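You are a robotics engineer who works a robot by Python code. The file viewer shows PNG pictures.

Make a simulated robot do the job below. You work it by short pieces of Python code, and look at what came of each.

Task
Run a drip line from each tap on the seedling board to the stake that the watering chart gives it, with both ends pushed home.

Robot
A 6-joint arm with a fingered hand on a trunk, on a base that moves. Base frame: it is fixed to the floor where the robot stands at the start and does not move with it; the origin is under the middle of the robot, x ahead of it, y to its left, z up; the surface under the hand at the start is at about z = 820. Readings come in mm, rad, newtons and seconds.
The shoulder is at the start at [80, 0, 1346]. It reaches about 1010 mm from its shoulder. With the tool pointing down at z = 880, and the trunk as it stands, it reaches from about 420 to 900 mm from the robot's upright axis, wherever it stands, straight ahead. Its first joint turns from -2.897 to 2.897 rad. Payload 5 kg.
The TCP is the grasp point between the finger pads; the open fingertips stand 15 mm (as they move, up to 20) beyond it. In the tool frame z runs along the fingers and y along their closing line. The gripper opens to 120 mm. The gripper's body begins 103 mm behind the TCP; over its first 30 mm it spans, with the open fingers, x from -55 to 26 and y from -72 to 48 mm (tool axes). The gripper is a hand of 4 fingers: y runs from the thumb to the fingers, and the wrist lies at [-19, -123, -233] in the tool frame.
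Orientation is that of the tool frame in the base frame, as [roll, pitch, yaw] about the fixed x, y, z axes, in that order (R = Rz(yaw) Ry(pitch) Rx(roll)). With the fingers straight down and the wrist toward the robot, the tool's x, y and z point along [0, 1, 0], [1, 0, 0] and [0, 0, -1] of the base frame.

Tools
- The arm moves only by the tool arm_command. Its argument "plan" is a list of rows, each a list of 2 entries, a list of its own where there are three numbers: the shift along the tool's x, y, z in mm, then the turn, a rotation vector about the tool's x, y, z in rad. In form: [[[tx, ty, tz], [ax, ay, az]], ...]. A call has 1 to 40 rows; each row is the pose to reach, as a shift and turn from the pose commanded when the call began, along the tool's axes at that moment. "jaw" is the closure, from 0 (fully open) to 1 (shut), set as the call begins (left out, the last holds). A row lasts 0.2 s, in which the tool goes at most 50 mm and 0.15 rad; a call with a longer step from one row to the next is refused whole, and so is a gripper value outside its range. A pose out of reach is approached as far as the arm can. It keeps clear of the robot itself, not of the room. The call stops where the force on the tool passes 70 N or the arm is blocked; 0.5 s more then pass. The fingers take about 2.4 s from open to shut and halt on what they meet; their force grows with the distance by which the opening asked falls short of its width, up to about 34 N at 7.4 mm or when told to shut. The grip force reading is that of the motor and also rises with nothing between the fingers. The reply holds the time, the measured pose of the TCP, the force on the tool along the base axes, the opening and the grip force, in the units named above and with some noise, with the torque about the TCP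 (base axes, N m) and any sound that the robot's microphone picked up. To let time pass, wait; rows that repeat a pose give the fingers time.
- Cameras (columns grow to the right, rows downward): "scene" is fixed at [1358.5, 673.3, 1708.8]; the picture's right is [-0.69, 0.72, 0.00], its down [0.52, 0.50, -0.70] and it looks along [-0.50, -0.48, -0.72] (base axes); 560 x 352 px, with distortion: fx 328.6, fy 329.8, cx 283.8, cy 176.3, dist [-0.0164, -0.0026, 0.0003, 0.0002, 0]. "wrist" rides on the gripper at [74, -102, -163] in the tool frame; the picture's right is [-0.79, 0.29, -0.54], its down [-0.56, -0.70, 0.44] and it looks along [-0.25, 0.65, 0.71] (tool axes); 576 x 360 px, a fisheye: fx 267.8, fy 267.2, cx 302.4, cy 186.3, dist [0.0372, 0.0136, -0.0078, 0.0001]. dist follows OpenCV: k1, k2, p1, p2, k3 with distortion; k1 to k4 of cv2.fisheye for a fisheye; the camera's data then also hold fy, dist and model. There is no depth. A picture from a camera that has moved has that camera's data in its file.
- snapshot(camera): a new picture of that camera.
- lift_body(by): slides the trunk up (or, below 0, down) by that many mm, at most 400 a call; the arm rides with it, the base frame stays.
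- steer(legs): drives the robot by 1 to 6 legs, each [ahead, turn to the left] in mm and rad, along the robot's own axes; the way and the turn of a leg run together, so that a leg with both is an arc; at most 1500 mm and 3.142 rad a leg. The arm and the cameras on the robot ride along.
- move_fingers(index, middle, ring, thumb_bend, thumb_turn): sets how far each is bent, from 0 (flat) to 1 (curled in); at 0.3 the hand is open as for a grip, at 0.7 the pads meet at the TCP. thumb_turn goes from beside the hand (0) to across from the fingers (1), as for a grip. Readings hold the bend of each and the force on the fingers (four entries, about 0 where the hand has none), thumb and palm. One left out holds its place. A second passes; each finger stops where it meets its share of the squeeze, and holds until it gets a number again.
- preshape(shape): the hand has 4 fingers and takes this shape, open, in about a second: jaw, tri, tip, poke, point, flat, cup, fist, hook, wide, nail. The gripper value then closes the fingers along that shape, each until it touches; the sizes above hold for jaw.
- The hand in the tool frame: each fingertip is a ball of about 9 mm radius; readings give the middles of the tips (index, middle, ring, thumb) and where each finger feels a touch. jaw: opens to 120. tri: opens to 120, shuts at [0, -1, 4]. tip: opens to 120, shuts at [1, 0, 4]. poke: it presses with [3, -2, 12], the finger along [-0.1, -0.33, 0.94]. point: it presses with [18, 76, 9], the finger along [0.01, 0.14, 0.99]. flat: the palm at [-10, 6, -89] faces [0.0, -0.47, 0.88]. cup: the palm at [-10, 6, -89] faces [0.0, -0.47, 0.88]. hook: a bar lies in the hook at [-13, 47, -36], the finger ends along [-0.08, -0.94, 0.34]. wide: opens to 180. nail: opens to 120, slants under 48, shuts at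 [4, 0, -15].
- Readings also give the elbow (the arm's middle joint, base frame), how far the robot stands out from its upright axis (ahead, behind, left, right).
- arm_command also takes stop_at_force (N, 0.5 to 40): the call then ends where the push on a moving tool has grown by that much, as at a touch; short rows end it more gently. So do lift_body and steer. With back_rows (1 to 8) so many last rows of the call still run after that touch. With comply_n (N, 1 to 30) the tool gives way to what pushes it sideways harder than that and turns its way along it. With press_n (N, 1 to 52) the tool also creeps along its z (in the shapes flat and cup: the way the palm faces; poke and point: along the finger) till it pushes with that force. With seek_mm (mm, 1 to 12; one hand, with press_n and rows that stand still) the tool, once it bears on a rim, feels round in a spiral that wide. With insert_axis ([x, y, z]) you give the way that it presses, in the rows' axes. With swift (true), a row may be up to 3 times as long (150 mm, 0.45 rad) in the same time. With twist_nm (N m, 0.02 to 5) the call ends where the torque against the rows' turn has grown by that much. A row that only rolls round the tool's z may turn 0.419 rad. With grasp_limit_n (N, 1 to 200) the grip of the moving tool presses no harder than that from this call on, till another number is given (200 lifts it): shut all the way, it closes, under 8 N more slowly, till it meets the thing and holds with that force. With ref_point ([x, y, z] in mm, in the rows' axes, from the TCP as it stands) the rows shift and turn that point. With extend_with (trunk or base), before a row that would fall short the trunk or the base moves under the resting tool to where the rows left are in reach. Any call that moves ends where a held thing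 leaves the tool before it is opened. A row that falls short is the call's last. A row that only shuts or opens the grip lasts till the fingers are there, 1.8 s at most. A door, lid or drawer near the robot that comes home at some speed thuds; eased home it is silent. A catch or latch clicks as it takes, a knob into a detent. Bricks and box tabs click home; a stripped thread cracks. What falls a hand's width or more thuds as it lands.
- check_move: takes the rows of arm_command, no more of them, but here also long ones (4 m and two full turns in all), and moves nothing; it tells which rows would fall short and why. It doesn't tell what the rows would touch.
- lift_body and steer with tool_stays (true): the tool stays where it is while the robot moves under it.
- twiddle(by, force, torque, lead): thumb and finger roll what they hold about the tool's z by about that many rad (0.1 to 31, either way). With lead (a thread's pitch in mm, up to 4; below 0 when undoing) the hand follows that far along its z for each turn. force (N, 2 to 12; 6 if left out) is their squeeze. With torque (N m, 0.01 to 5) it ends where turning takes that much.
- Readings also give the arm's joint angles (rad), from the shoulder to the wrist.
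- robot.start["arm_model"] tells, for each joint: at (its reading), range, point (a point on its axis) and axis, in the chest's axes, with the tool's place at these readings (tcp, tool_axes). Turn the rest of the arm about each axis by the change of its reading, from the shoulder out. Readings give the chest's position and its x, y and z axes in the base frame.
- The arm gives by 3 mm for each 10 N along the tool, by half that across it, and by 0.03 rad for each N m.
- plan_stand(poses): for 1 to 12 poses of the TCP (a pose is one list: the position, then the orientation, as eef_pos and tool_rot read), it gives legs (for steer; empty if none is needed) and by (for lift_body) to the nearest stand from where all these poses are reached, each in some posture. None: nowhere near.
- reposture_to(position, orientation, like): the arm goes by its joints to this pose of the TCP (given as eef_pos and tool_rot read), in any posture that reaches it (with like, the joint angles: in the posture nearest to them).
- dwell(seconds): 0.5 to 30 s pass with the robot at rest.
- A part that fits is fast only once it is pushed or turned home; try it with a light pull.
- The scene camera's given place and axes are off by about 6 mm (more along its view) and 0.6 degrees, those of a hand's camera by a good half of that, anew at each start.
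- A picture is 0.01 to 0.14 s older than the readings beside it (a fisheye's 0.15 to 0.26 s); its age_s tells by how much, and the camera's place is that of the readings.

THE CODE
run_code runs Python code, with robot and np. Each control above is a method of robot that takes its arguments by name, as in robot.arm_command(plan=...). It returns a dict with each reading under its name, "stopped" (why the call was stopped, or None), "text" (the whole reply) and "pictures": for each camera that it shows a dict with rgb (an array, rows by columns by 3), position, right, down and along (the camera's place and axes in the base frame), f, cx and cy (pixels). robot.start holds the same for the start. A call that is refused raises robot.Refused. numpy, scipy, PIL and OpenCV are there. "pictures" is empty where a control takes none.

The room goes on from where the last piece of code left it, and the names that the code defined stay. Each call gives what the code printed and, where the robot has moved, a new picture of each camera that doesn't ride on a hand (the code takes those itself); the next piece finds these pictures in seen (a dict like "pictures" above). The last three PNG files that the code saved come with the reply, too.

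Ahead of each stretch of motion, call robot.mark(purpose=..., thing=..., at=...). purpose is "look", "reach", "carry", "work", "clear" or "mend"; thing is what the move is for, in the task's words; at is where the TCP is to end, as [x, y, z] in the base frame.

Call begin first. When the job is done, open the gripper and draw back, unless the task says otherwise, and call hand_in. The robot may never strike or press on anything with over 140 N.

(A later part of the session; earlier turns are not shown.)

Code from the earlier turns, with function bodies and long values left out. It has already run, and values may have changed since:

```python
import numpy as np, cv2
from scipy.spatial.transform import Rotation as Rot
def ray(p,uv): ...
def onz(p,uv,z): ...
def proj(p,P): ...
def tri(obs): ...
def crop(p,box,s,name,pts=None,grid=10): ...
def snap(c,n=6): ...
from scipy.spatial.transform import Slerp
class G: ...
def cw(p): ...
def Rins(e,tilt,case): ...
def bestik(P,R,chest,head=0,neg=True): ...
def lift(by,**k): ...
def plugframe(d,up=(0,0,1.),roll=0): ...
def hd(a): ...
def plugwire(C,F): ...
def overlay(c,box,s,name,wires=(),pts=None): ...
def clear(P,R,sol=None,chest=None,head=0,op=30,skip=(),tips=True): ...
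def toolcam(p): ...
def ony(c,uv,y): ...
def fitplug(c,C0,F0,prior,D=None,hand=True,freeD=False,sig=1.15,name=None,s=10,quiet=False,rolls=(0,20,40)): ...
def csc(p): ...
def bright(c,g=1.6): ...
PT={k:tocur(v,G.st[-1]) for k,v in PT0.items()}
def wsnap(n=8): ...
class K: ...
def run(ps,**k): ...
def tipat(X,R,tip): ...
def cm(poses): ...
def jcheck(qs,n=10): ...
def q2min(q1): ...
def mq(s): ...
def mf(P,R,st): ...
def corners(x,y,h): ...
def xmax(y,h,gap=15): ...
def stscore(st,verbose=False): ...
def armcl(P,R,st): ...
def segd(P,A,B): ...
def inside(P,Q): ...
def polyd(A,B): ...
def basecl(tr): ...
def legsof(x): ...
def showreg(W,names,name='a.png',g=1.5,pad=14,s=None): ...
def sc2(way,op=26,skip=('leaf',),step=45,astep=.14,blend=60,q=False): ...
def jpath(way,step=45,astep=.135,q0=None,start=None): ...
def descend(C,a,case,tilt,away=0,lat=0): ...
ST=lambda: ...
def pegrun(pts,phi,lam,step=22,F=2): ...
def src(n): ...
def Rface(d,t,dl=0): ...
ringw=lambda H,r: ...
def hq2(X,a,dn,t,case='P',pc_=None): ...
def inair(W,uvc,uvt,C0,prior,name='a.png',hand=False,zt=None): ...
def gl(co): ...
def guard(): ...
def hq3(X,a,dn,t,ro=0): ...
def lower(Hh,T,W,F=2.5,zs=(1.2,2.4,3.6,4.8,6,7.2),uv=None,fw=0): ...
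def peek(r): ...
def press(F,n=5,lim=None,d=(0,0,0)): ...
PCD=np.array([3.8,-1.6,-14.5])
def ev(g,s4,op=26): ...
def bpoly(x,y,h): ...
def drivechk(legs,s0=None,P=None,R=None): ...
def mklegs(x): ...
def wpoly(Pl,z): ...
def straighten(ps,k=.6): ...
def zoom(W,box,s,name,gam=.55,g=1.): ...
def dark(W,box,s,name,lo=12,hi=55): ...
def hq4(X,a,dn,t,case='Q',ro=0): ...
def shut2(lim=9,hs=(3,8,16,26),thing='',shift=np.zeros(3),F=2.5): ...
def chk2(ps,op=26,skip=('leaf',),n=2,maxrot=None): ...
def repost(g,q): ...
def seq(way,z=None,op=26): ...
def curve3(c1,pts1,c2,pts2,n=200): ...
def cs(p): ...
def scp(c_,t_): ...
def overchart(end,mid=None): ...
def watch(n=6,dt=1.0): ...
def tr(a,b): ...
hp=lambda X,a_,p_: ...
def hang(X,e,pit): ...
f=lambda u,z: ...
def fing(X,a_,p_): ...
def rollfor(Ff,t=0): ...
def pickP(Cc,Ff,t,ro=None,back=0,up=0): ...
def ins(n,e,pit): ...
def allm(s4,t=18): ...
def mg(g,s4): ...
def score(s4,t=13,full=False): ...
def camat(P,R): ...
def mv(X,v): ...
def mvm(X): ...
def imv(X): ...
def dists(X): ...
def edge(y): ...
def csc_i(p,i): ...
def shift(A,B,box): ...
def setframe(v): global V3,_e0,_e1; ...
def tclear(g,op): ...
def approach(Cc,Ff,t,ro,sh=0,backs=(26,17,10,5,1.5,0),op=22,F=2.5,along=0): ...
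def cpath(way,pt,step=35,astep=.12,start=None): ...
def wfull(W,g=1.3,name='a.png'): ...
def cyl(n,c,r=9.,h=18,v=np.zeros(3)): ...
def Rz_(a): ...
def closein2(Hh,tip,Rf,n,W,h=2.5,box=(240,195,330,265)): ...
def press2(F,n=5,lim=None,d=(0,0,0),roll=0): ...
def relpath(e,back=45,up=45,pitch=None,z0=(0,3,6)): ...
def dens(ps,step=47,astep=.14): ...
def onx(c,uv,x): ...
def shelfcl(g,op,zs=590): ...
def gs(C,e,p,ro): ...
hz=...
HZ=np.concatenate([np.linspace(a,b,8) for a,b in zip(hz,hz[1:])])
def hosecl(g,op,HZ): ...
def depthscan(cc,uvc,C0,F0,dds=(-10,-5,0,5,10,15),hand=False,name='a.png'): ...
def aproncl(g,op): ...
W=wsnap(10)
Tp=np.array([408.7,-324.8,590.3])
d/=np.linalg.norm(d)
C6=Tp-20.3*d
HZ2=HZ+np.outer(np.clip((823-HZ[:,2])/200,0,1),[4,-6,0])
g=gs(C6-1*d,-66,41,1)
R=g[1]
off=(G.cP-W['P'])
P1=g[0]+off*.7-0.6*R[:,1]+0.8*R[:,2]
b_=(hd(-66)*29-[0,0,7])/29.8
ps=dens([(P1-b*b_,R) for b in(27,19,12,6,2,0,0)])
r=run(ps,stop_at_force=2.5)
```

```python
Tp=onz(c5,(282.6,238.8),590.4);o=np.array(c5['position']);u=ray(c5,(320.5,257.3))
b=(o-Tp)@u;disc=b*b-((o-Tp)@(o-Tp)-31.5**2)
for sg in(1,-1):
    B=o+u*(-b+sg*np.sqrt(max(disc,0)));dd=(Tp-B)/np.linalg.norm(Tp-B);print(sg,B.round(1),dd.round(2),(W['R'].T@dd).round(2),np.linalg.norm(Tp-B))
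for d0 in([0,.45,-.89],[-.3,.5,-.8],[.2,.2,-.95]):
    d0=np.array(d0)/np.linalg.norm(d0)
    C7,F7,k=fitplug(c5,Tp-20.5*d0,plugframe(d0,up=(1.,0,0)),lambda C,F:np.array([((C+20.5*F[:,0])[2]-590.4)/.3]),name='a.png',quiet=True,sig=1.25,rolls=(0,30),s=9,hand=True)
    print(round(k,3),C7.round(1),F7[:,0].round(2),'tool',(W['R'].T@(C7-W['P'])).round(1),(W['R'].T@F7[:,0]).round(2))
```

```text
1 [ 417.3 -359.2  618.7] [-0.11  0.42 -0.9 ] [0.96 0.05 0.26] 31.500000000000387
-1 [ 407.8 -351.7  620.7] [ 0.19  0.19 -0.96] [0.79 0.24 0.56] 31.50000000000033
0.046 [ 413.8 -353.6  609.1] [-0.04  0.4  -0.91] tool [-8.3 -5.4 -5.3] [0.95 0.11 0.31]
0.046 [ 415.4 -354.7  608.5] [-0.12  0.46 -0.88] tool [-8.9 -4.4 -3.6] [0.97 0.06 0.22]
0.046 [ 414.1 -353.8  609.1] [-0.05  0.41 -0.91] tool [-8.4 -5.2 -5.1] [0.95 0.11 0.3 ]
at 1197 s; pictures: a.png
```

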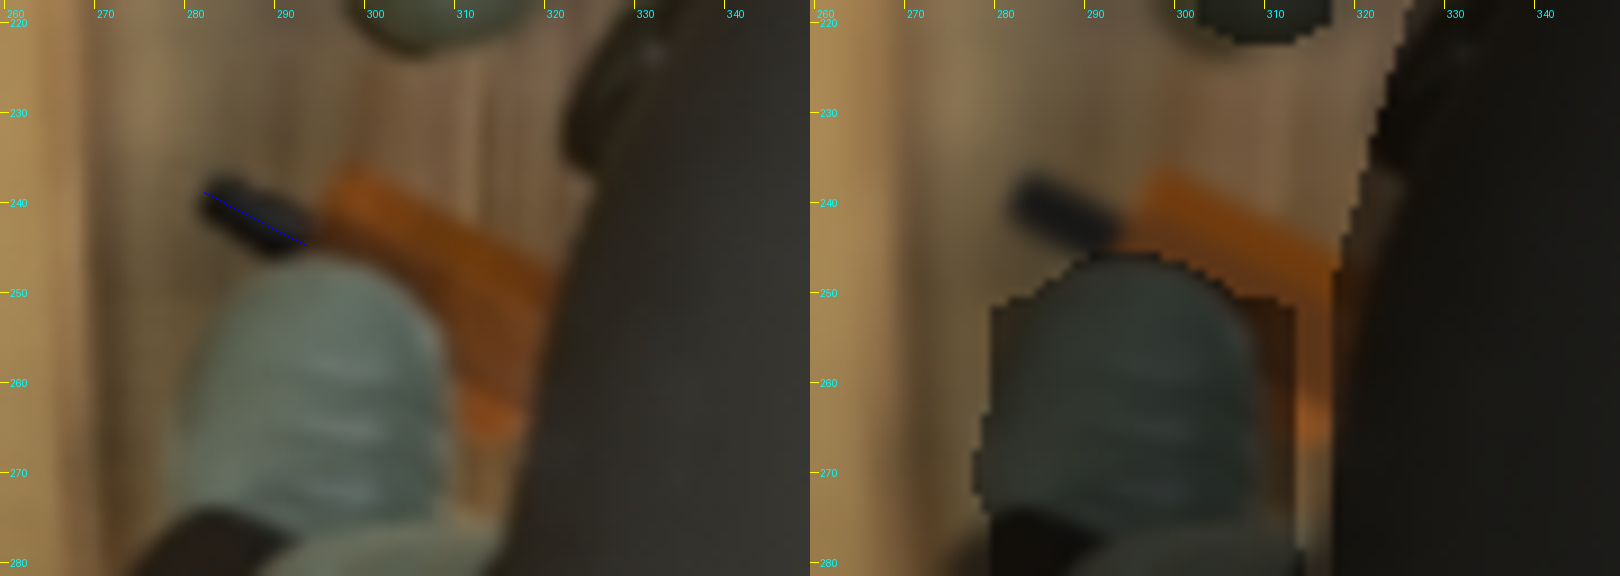

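```python
C7=np.array([414.4,-354,608.9]);d=np.array([-.07,.43,-.9]);d/=np.linalg.norm(d)
g=gs(C7,-68,18,-3);R=g[1];dt=R.T@d;print(dt.round(2),shelfcl(g,28,589),aproncl(g,28))
off=(G.cP-W['P']);print(off.round(1));P1=g[0]+off*.7-0.6*R[:,1]
X0=G.cP+G.cR@PCD;X1=P1+R@PCD;sl=Slerp([0,1],Rot.from_matrix([G.cR,R]));lat=G.cR[:,1]*((X1-X0)@G.cR[:,1])
ps=[]
for u,v in((.12,.5),(.35,1),(.6,1),(.82,1),(1,1),(1,1)):
    Ri=sl(u).as_matrix();ps.append((X0+lat*v+(X1-X0-lat)*u-Ri@PCD,Ri))
assert chk2(ps,28,('leaf','table'))
r=run(ps,jaw=1-28/120,stop_at_force=2.5)
W=wsnap(10);K.W=W;c6=cw(W);print('plug in tool',(W['R'].T@(C7-W['P'])).round(1),r.get('touch'),r['fingertips'])
overlay(cw(bright(W,1.5)),(250,185,350,285),9,'w.png',[plugwire(C7,plugframe(d,up=(1.,0,0)))])
```

```text
[ 0.98  0.15 -0.13] 9.9 44.8
[-0.2 -1.2 -1.5]
turn 0.41 net 0.41 way 20 q7 -1.69..-1.48
rows 6 marg 0.34 maxdq 0.11 [(117.1, 'board', 'hand', 0), (164.6, 't6', 'hand', 0)] ok
t 1198.2 P [420.2, -368.6, 608.2] F [-1.3, -0.2, 0.0] w 27.7 ff 0.0 0.1 [] 
plug in tool [  4.5   0.8 -14. ] None [[3.6, 22.6, -13.9], [-11.8, -3.4, -56.0], [-33.1, -9.0, -65.5], [3.5, -24.3, -17.0]]
at 1198 s; pictures: scene, w.png
```

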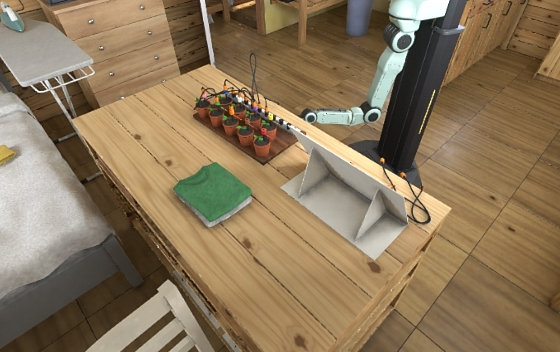

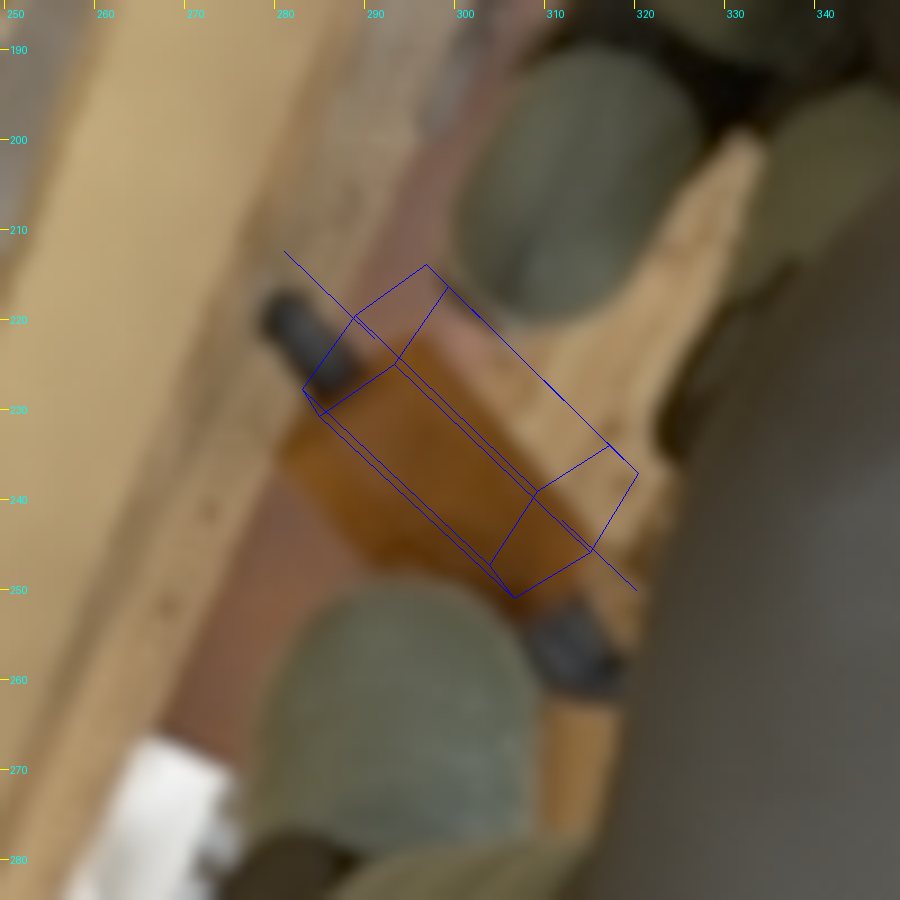

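```python
print(c5['position'],c6['position'])
o=tri([(c5,np.array((282.6,238.8))),(c6,np.array((279.8,218.5)))]);print(o,W['R'].T@(o[0]-W['P']))
tc=toolcam(W)
for nm,uv in(('tip',(279.8,218.5)),('C',(297.8,239.3)),('ball',(316,260))):
    print(nm,[ony(tc,uv,y).round(1).tolist() for y in(-6,-3,0,3)])
C8,F8=depthscan(tc,(297.8,239.3),np.array([4.5,-1,-12]),plugframe(np.array([.96,.15,-.2]),up=(0,1.,0)),hand=False)
```

```text
[ 260.26 -235.64  652.11] [ 259.53 -244.58  598.59]
(array([ 412.11, -347.03,  590.81]), [array([-0.28,  2.67]), array([ 1.03, -2.69])]) [ 23.97   2.26 -15.39]
tip [[26.6, -6.0, -24.2], [25.2, -3.0, -19.7], [23.8, 0.0, -15.3], [22.5, 3.0, -10.8]]
C [[5.8, -6.0, -14.4], [3.7, -3.0, -9.7], [1.7, 0.0, -4.9], [-0.3, 3.0, -0.1]]
ball [[-19.0, -6.0, -2.8], [-21.8, -3.0, 2.4], [-24.6, 0.0, 7.5], [-27.4, 3.0, 12.7]]
-10 0.0893 [  7.6  -8.6 -18.4] [ 0.95  0.17 -0.26]
-5 0.0812 [  6.   -6.  -14.5] [ 0.96  0.18 -0.23]
0 0.0791 [  4.3  -3.4 -10.6] [ 0.96  0.2  -0.2 ]
5 0.0779 [ 2.8 -0.7 -6.6] [ 0.96  0.21 -0.18]
10 0.0608 [ 3.2  3.4 -2.8] [ 0.93 -0.   -0.36]
15 0.054 [1.4 6.  1.1] [ 0.95  0.03 -0.3 ]
at 1198 s; pictures: a.png
```

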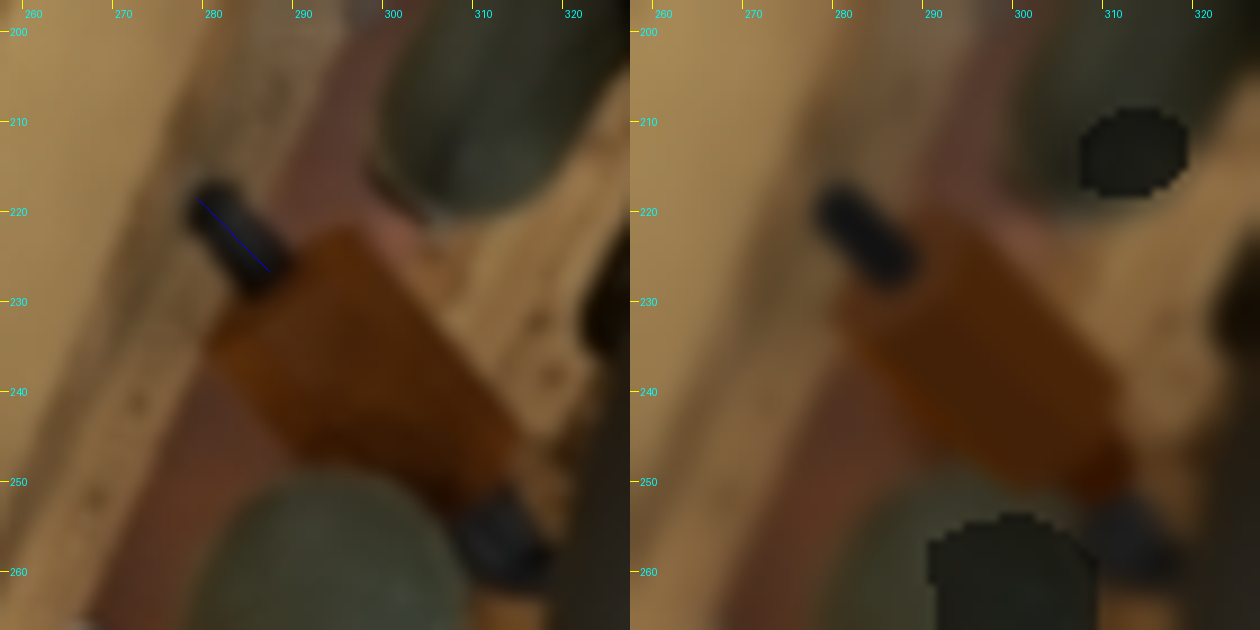

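```python
Ct8=np.array([4.0,-3.2,-10.0]);C8w=W['P']+W['R']@Ct8;off=G.cP-W['P']
g=gs(C8w,-68,12,-2);R=g[1];P1=g[0]+off+0.8*R[:,2]-0.4*R[:,1]
X0=G.cP+G.cR@PCD;X1=P1+R@PCD;print((X1-X0)@R,shelfcl(g,28,589));sl=Slerp([0,1],Rot.from_matrix([G.cR,R]))
ps=[(X0+(X1-X0)*u-sl(u).as_matrix()@PCD,sl(u).as_matrix()) for u in(.5,1,1)]
assert chk2(ps,26,('leaf','table'))
r=run(ps,jaw=1-24/120,stop_at_force=2.5)
Wp=W;W=wsnap(10);K.W=W;c7=cw(W);print(r.get('touch'))
overlay(toolcam(bright(W,1.6)),(250,185,350,285),9,'w.png',[plugwire(PCD,plugframe(np.array([.93,.12,-.33]),up=(0,1.,0)))])
```

```text
[ 0.64 -1.96  5.25] 9.4
turn 0.11 net 0.11 way 5 q7 -1.83..-1.75
rows 3 marg 0.32 maxdq 0.08 [(140.4, 'board', 'hand', 0), (186.9, 't5', 'hand', 0)] ok
t 1199.2 P [421.2, -373.1, 608.0] F [0.6, -0.3, 0.4] w 23.0 ff 0.0 0.0 [] 
None
at 1199 s; pictures: scene, w.png
```

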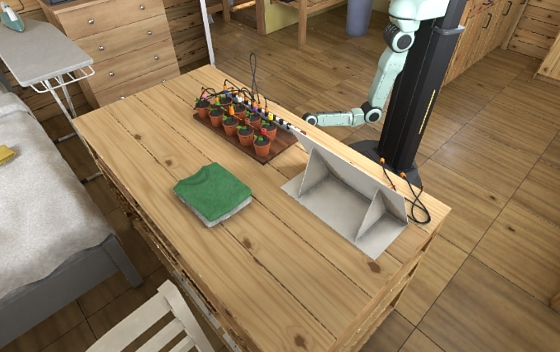

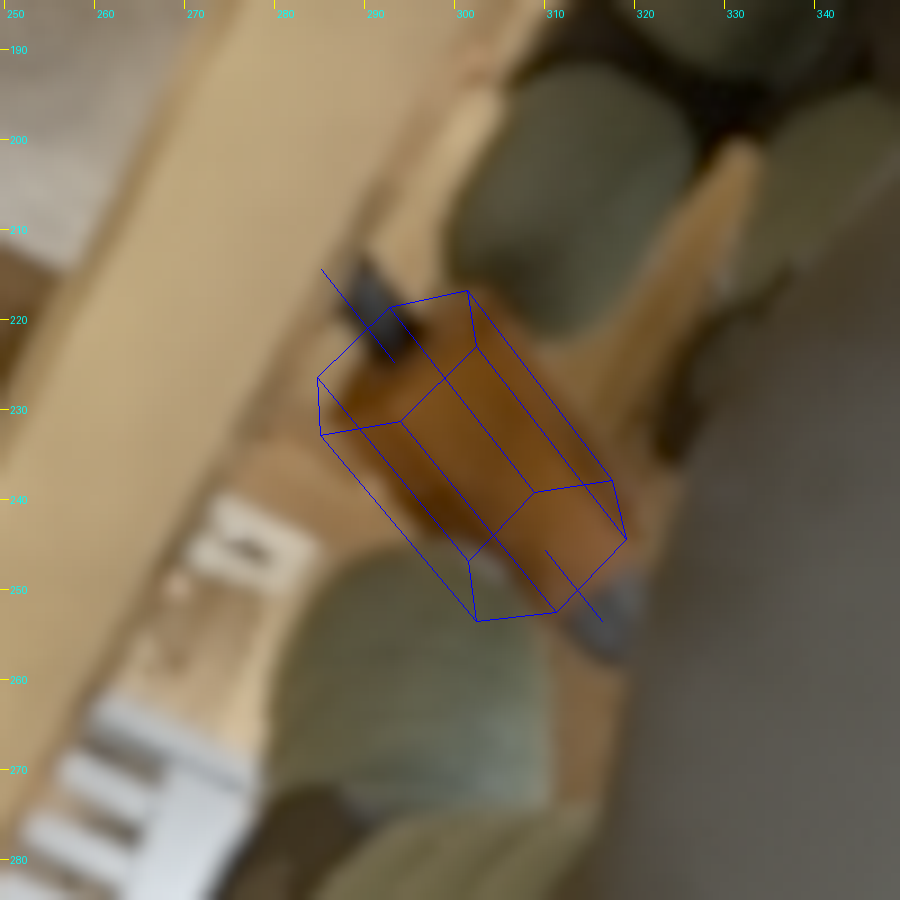

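```python
P=G.cP+[0,0,1.2];R=G.cR
r=run([(P,R)]*4,jaw=1.0,grasp_limit_n=8)
print(r['fingertips'],r['finger forces'])
W=wsnap(10);K.W=W;crop(bright(W,1.6),(265,195,335,270),12,'w.png')
```

```text
t 1200.5 P [420.0, -372.7, 609.6] F [0.0, 0.2, -0.3] w 12.5 ff 3.2 3.1 ['mean force: [0.1, -0.04, -0.39]', 'touch: [[4.2, 6.4, -18.2], -, -, [2.4, -9.4, -18.9]]'] 
[[4.6, 11.7, -16.4], [-10.7, -3.9, -59.9], [-32.9, -8.5, -68.0], [2.9, -17.5, -17.9]] [3.2, 0.0, 0.1, 0.1, 3.1, 0.0]
at 1200 s; pictures: scene, w.png
```

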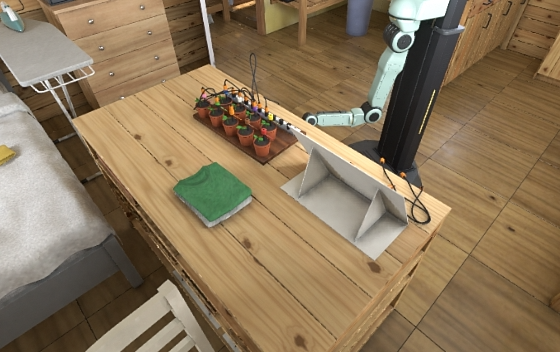

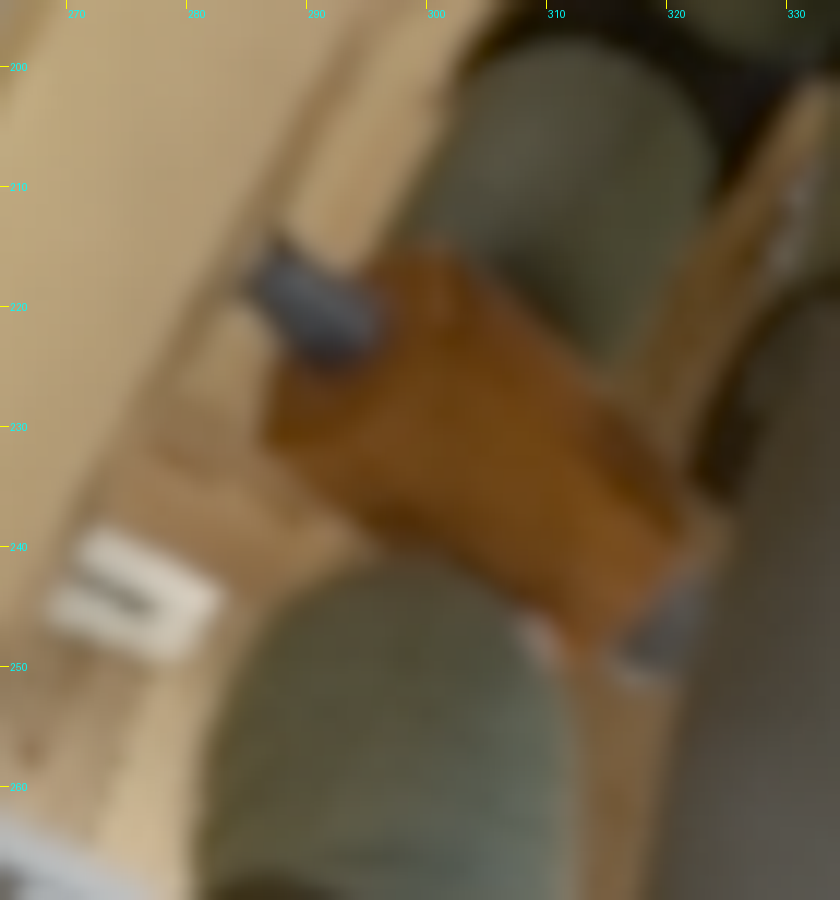

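```python
X0=G.cP+G.cR@PCD
way=[gs(X0+[-10,2,12],-66,12,-2),gs((368,-335,636),-56,13,0),gs((330,-305,655),-46,14,0)]
ps=dens(cpath(way,PCD,step=24));assert chk2(ps,10,('leaf','table'))
print([(float(shelfcl(p,10,589)),aproncl(p,10)) for p in ps])
up=[(ps[-1][0]+[0,0,z],ps[-1][1]) for z in range(0,240,30)];print([aproncl(p,10) for p in up])
robot.mark(purpose='carry',thing='drip line from tap 4 to the brown stake',at=ins('brown',-45,8)[0].round().tolist())
r=run([(G.cP,G.cR)]*2+ps,jaw=1.0,grasp_limit_n=10);print(r['fingertips'])
W=wsnap(8);K.W=W;wfull(W,1.3);crop(bright(W,1.5),(265,195,335,270),12,'w.png')
```

```text
turn 0.38 net 0.38 way 112 q7 -2.48..-1.92
rows 7 marg 0.16 maxdq 0.22 [(139.7, 'board', 'hand', 1), (187.9, 't5', 'hand', 0)] ok
[(17.0, 49.4), (28.9, 38.7), (35.7, 37.4), (41.8, 45.7), (51.7, 47.0), (61.3, 47.3), (65.8, 48.3)]
[48.3, 29.5, 26.1, 24.5, 24.5, 24.5, 28.0, 47.4]
t 1202.8 P [340.3, -311.6, 656.6] F [-0.3, 0.8, 0.7] w 8.8 ff 8.4 8.4 ['touch: [[4.5, 5.0, -17.3], -, -, [3.1, -9.4, -19.3]]'] 
[[4.6, 10.6, -15.6], [-10.8, -2.6, -69.1], [-33.5, -4.2, -77.2], [2.8, -16.0, -16.7]]
at 1203 s; pictures: scene, a.png, w.png
```

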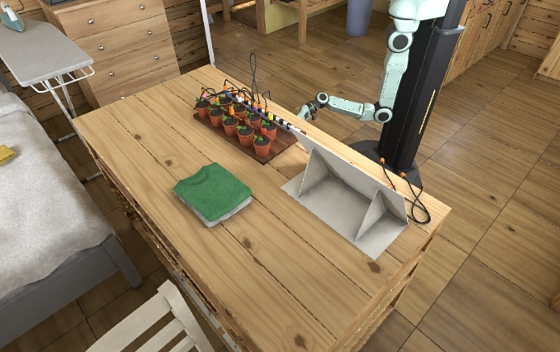

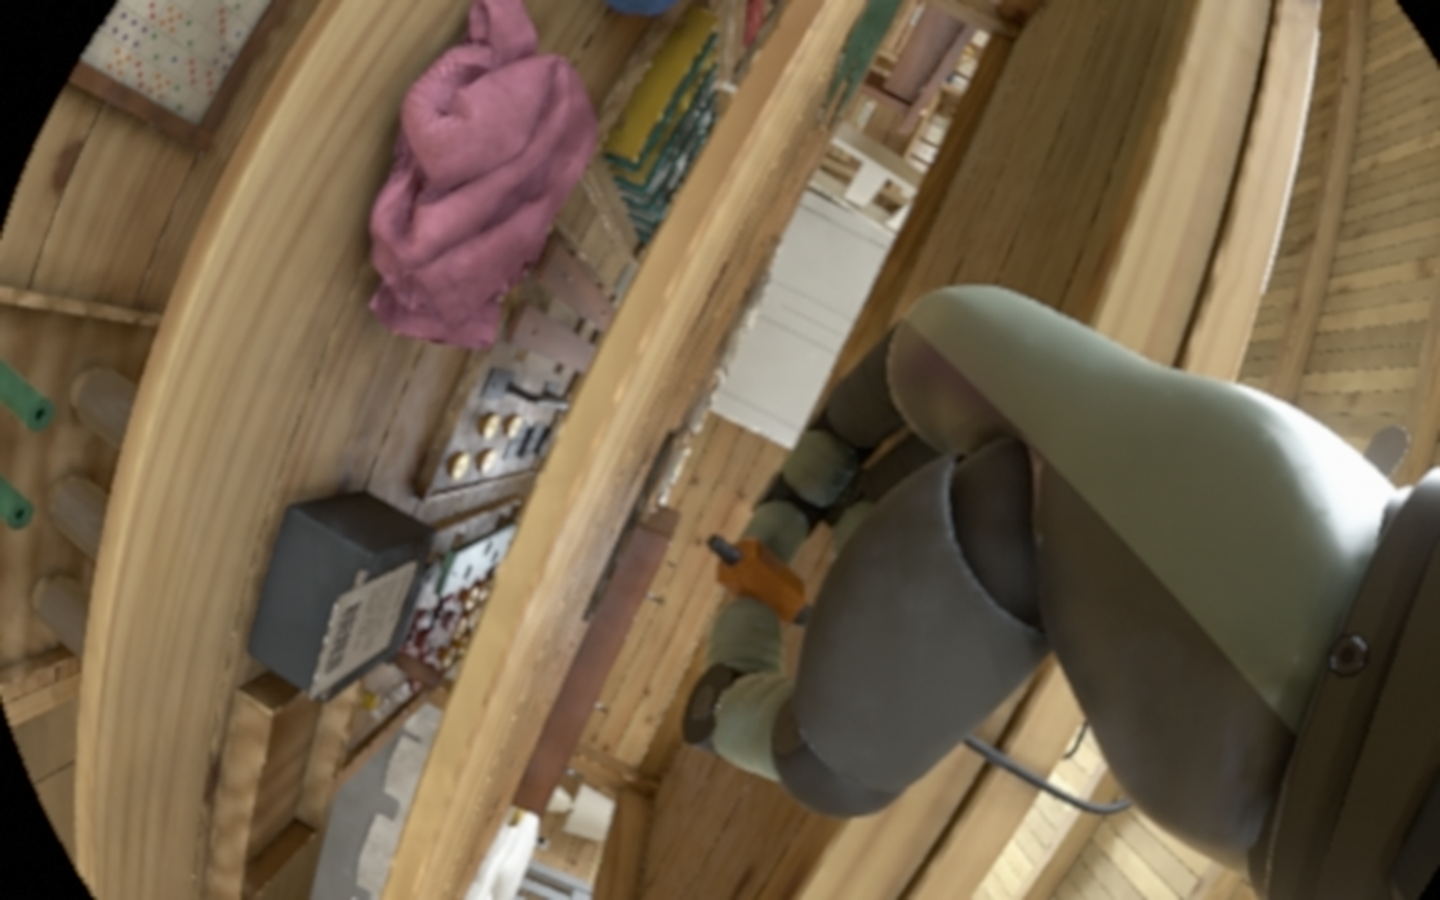

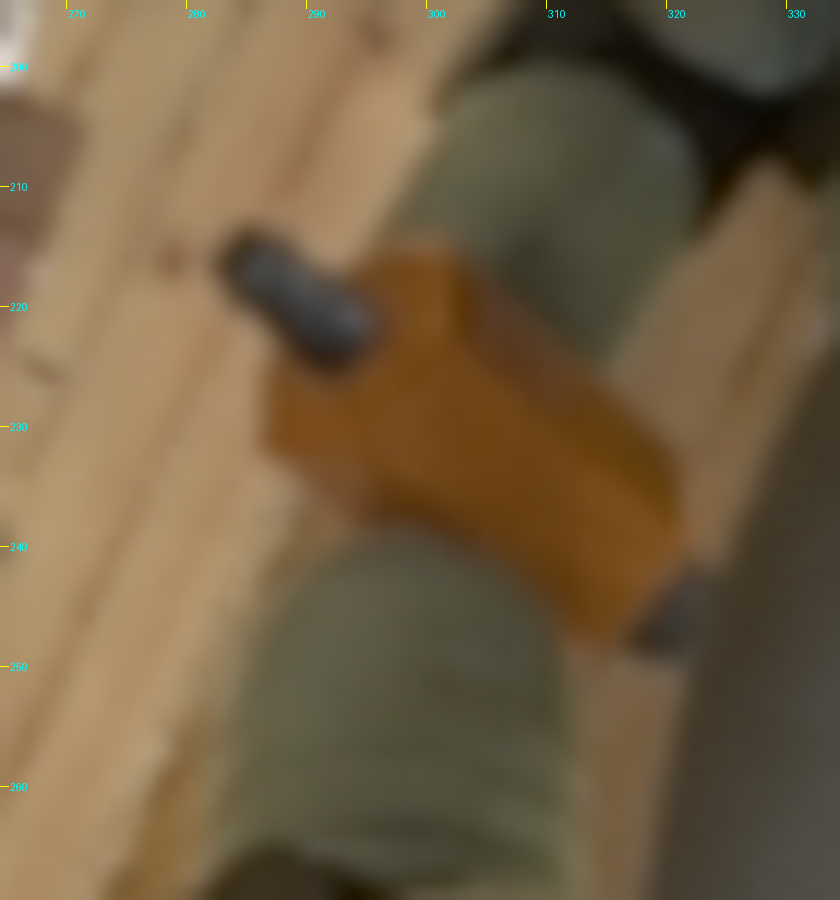

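```python
tc=toolcam(W);mid=np.array([3.8,-2.2,-18.3])
C9,F9,k=fitplug(tc,mid,plugframe(np.array([.95,-.05,-.28]),up=(0,1.,0)),lambda C,F:np.r_[(C[1]+2.2)/.5,(F[1,0]+.05)/.08],name='b.png',quiet=True,sig=1.25,rolls=(0,30),s=9,hand=True)
print(C9,F9[:,0],np.degrees(np.arcsin(F9[2,0])),k);K.Ch=C9;K.d=F9[:,0];K.tip=C9+20.5*K.d;print(K.tip)
lift(230)
W=wsnap(8);K.W=W;wfull(W,1.3);S=snap('scene',6);cS=csc(S);crop(S,(215,40,335,140),10,'s.png')
```

```text
[  5.25  -1.27 -19.98] [ 0.96 -0.1  -0.27] -15.623640969054565 0.05467538830254593
[ 24.89  -3.28 -25.5 ]
t 1206.1 P [341.3, -312.7, 885.2] F [-0.2, 0.2, 0.6] w 8.8 ff 8.2 8.4 ['touch: [[5.2, 5.2, -16.8], -, -, [3.2, -8.9, -19.1]]'] 
[-172.6, 56.5, 1319.9]
at 1207 s; pictures: scene, b.png, a.png, s.png
```

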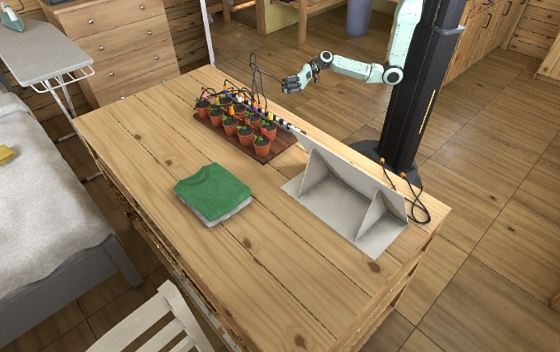

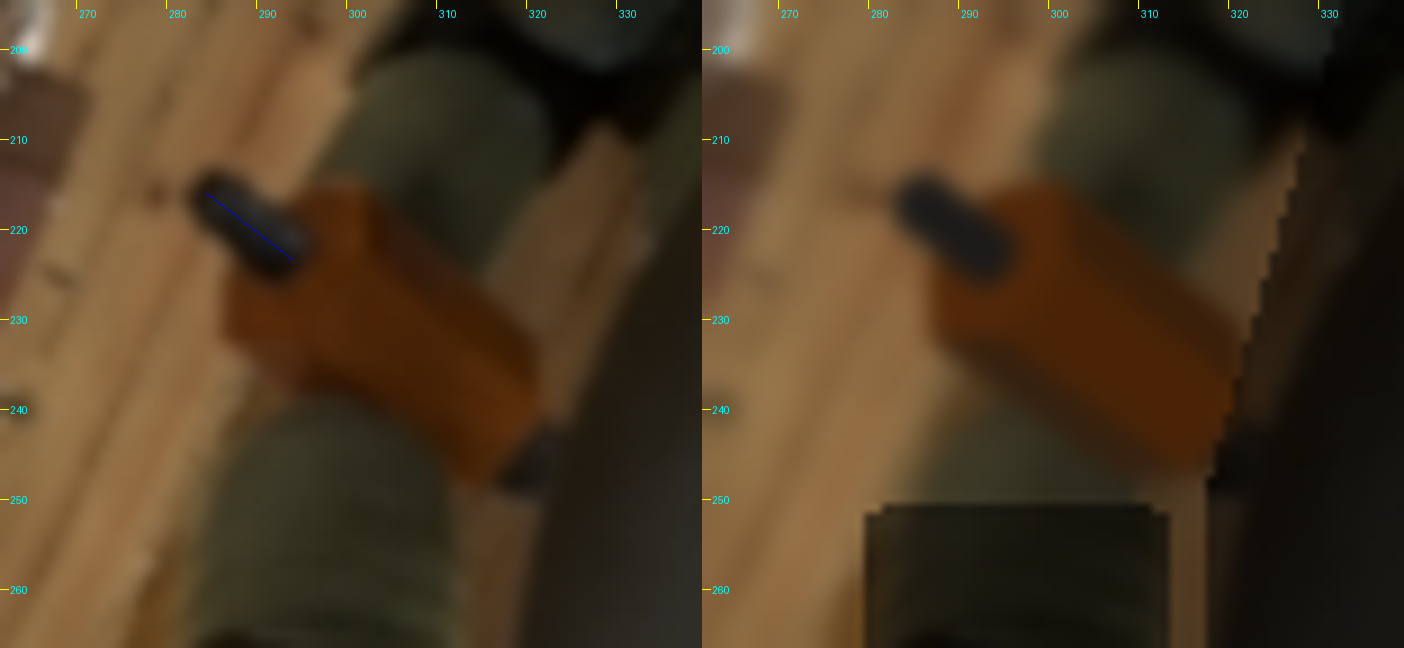

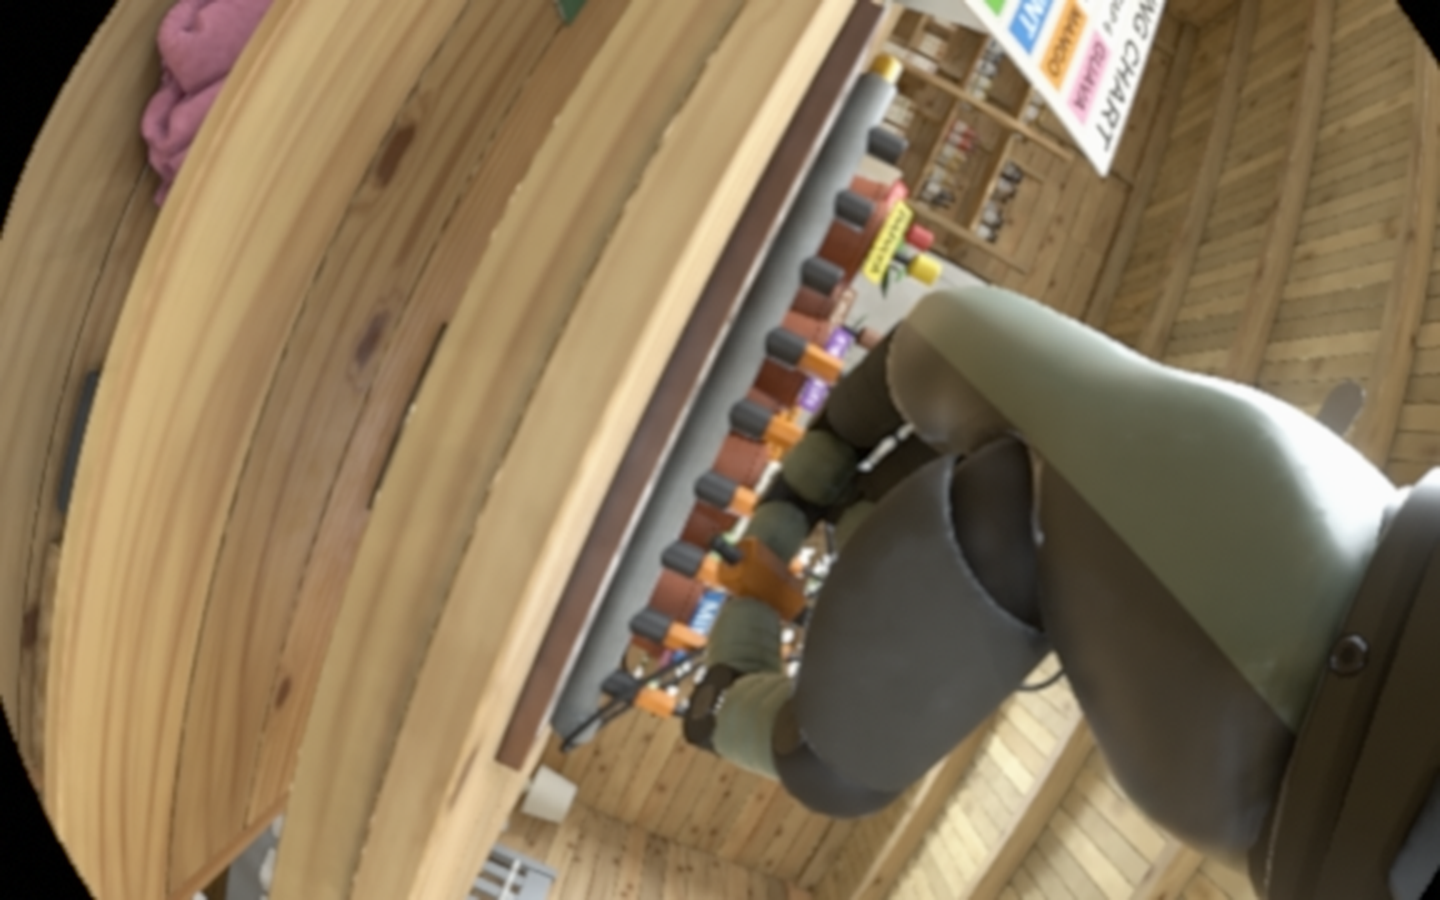

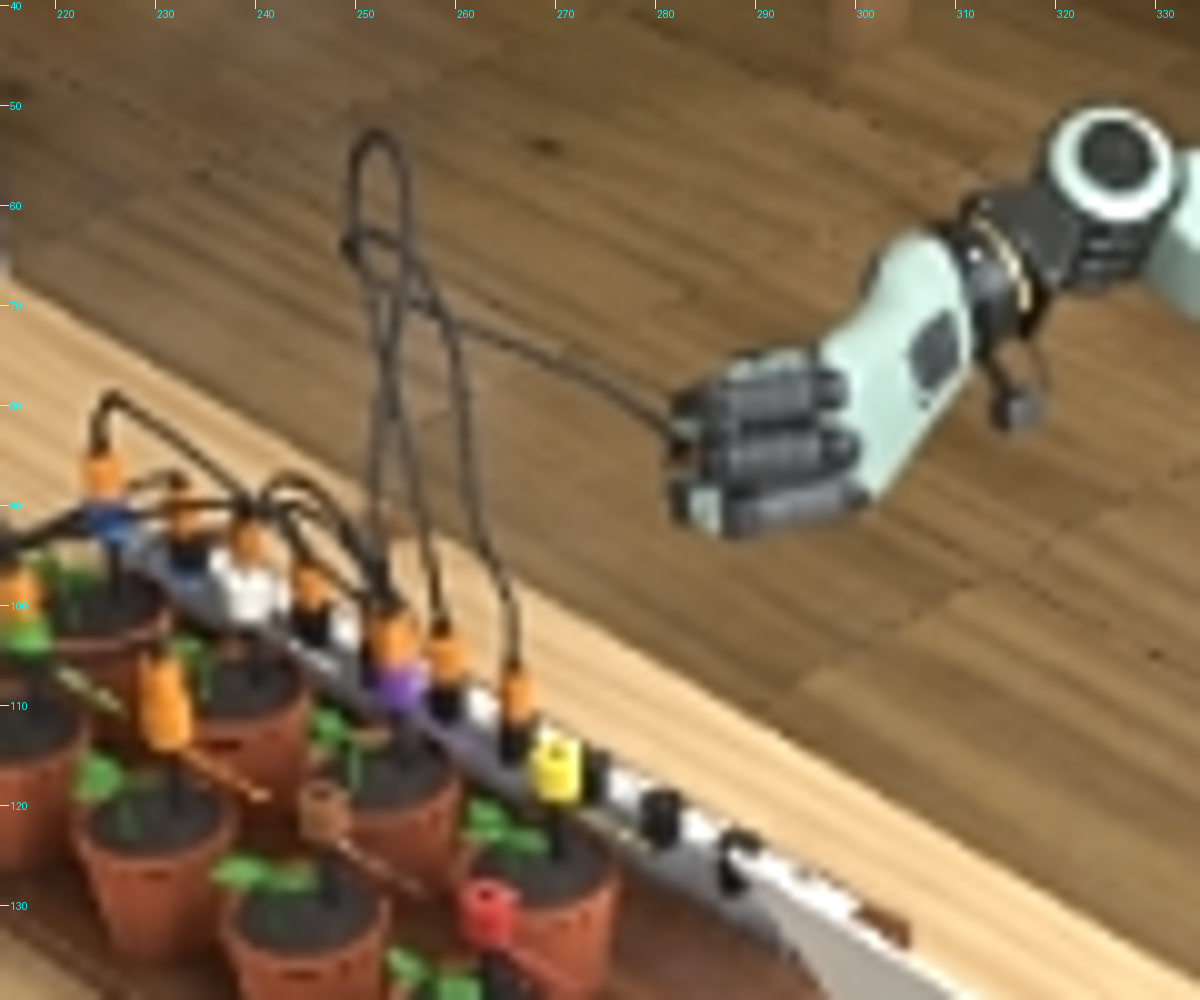

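```python
def insg(n,e,p,ro,dz=0): R=Rins(e,p,'P')@Rz_(ro);return (PT[n]+[0,0,11.5+dz]-R@K.Ch,R)
for e in(-35,-45,-55,-65,-80):
  for p in(2,6,10):
    o=[]
    for ro in(0,6):
        g=insg('brown',e,p,ro,-3);s=bestik(*g,G.chest,G.head)
        o.append((round(float(mq(s)),2),round(float(s[0][5]),2),[(a,b,c_) for a,b,c_ in clear(*g,s,G.chest,G.head,10,('brown',))[:3]]))
    print(e,p,o)
```

```text
-35 2 [(0.33, -0.39, [(-5.3, 'yellow', 'hand'), (6.8, 't3', 'cam'), (8.6, 'board', 'cam')]), (0.16, -0.35, [(-6.2, 'yellow', 'hand'), (-1.2, 'board', 'cam'), (3.2, 't3', 'cam')])]
-35 6 [(0.56, -0.44, [(1.4, 'yellow', 'hand'), (13.6, 't3', 'cam'), (15.1, 'purple', 'hand')]), (0.45, -0.38, [(1.1, 'yellow', 'hand'), (8.3, 'board', 'cam'), (8.3, 't3', 'cam')])]
-35 10 [(0.73, -0.5, [(7.6, 'yellow', 'hand'), (15.2, 'purple', 'hand'), (18.2, 'red', 'hand')]), (0.68, -0.43, [(8.4, 'yellow', 'hand'), (14.8, 'purple', 'hand'), (15.5, 't3', 'cam')])]
-45 2 [(0.74, -0.2, [(-2.0, 'yellow', 'hand'), (6.2, 't2', 'cam'), (6.7, 'board', 'cam')]), (0.62, -0.12, [(-4.5, 'board', 'cam'), (-4.2, 'yellow', 'hand'), (-0.8, 't2', 'cam')])]
-45 6 [(0.75, -0.28, [(4.2, 'yellow', 'hand'), (11.4, 'red', 'hand'), (11.8, 't2', 'cam')]), (0.74, -0.2, [(1.1, 'yellow', 'hand'), (2.8, 't2', 'cam'), (5.3, 'board', 'cam')])]
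-45 10 [(0.76, -0.37, [(10.7, 'yellow', 'hand'), (14.0, 'red', 'hand'), (19.1, 'leaf', 'hand')]), (0.75, -0.28, [(6.6, 'yellow', 'hand'), (9.6, 't2', 'cam'), (16.1, 'board', 'cam')])]
-55 2 [(0.75, -0.22, [(-2.3, 'yellow', 'hand'), (1.3, 'red', 'hand'), (1.7, 'board', 'cam')]), (0.75, -0.16, [(-11.3, 'board', 'cam'), (-6.6, 'yellow', 'hand'), (-2.6, 't1', 'cam')])]
-55 6 [(0.76, -0.29, [(3.5, 'yellow', 'hand'), (4.8, 'red', 'hand'), (9.2, 't1', 'cam')]), (0.75, -0.22, [(-2.5, 't1', 'cam'), (-0.8, 'yellow', 'hand'), (-0.0, 'board', 'cam')])]
-55 10 [(0.77, -0.37, [(8.9, 'red', 'hand'), (9.3, 'yellow', 'hand'), (16.3, 't1', 'cam')]), (0.76, -0.29, [(3.1, 't1', 'cam'), (4.9, 'yellow', 'hand'), (11.5, 'board', 'cam')])]
-65 2 [(0.8, -0.41, [(-13.8, 't1', 'cam'), (-7.2, 'red', 'hand'), (-1.2, 'board', 'cam')]), (0.8, -0.4, [(-17.2, 't1', 'cam'), (-12.4, 'board', 'cam'), (-5.3, 'yellow', 'hand')])]
-65 6 [(0.81, -0.45, [(-3.0, 't1', 'cam'), (-1.8, 'red', 'hand'), (4.0, 'yellow', 'hand')]), (0.8, -0.41, [(-11.3, 't1', 'cam'), (-1.4, 'board', 'cam'), (-0.5, 'yellow', 'hand')])]
-65 10 [(0.82, -0.49, [(3.8, 'red', 'hand'), (8.5, 't1', 'cam'), (8.9, 'yellow', 'hand')]), (0.81, -0.45, [(-0.7, 't1', 'cam'), (4.4, 'yellow', 'hand'), (6.5, 'red', 'hand')])]
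-80 2 [(0.64, -0.74, [(-7.8, 'red', 'hand'), (-0.1, 'board', 'cam'), (8.0, 'yellow', 'hand')]), (0.61, -0.74, [(-5.9, 'red', 'hand'), (-3.5, 'board', 'cam'), (5.1, 'yellow', 'hand')])]
-80 6 [(0.69, -0.74, [(-2.1, 'red', 'hand'), (10.3, 'board', 'cam'), (10.8, 'yellow', 'hand')]), (0.66, -0.74, [(0.6, 'red', 'hand'), (3.2, 'board', 'cam'), (7.4, 'yellow', 'hand')])]
-80 10 [(0.73, -0.75, [(3.6, 'red', 'hand'), (14.0, 'yellow', 'hand'), (18.9, 'leaf', 'hand')]), (0.71, -0.74, [(6.3, 'red', 'hand'), (10.2, 'yellow', 'hand'), (13.1, 'board', 'cam')])]
at 1207 s; pictures: none, as the robot has not moved
```

```python
e=-45
hov=tipat(PT['brown']+[0,0,15],Rins(e,8,'P')@Rz_(2),K.tip)
way=[tipat((385,-215,935),Rins(-45,16,'P'),K.tip),tipat((490,-135,985),Rins(-45,16,'P'),K.tip),tipat((605,-135,992),Rins(e,12,'P'),K.tip),tipat(PT['brown']+[-14,8,24],Rins(e,9,'P')@Rz_(2),K.tip),hov]
ps=dens(cpath(way,K.tip,step=36));ps.append(ps[-1]);ok=chk2(ps,10,('leaf',),n=4)
print([(p[0]+p[1]@K.tip).round().tolist() for p in ps]);assert ok
r=run(ps)
W=wsnap(12);K.W=W;wfull(W);c=cw(W);print(proj(c,PT['brown']));crop(bright(W,1.5),(235,185,335,265),11,'w.png');S=snap('scene',6);cS=csc(S);crop(S,(205,30,325,140),10,'s.png')
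```

```text
turn 0.19 net 0.11 way 471 q7 -2.42..-1.55
rows 17 marg 0.15 maxdq 0.14 [(26.1, 'purple', 'hand', 15), (26.6, 'brown', 'hand', 15), (27.1, 't2', 'cam', 15), (27.7, 'h_A', 'hand', 14)] ok
[[326.0, -283.0, 877.0], [343.0, -263.0, 895.0], [361.0, -242.0, 913.0], [379.0, -221.0, 930.0], [399.0, -200.0, 945.0], [421.0, -179.0, 959.0], [444.0, -159.0, 970.0], [471.0, -143.0, 980.0], [501.0, -132.0, 987.0], [533.0, -127.0, 993.0], [566.0, -127.0, 995.0], [598.0, -133.0, 993.0], [628.0, -144.0, 986.0], [655.0, -158.0, 974.0], [673.0, -168.0, 963.0], [680.0, -172.0, 959.0], [680.0, -172.0, 959.0]]
t 1210.3 P [701.2, -192.4, 982.0] F [-0.4, 1.2, -0.1] w 8.1 ff 8.1 8.2 ['touch: [[5.5, 5.3, -16.9], -, -, [3.4, -8.8, -18.1]]'] 
[262.89 201.59]
at 1210 s; pictures: scene, a.png, w.png, s.png
```

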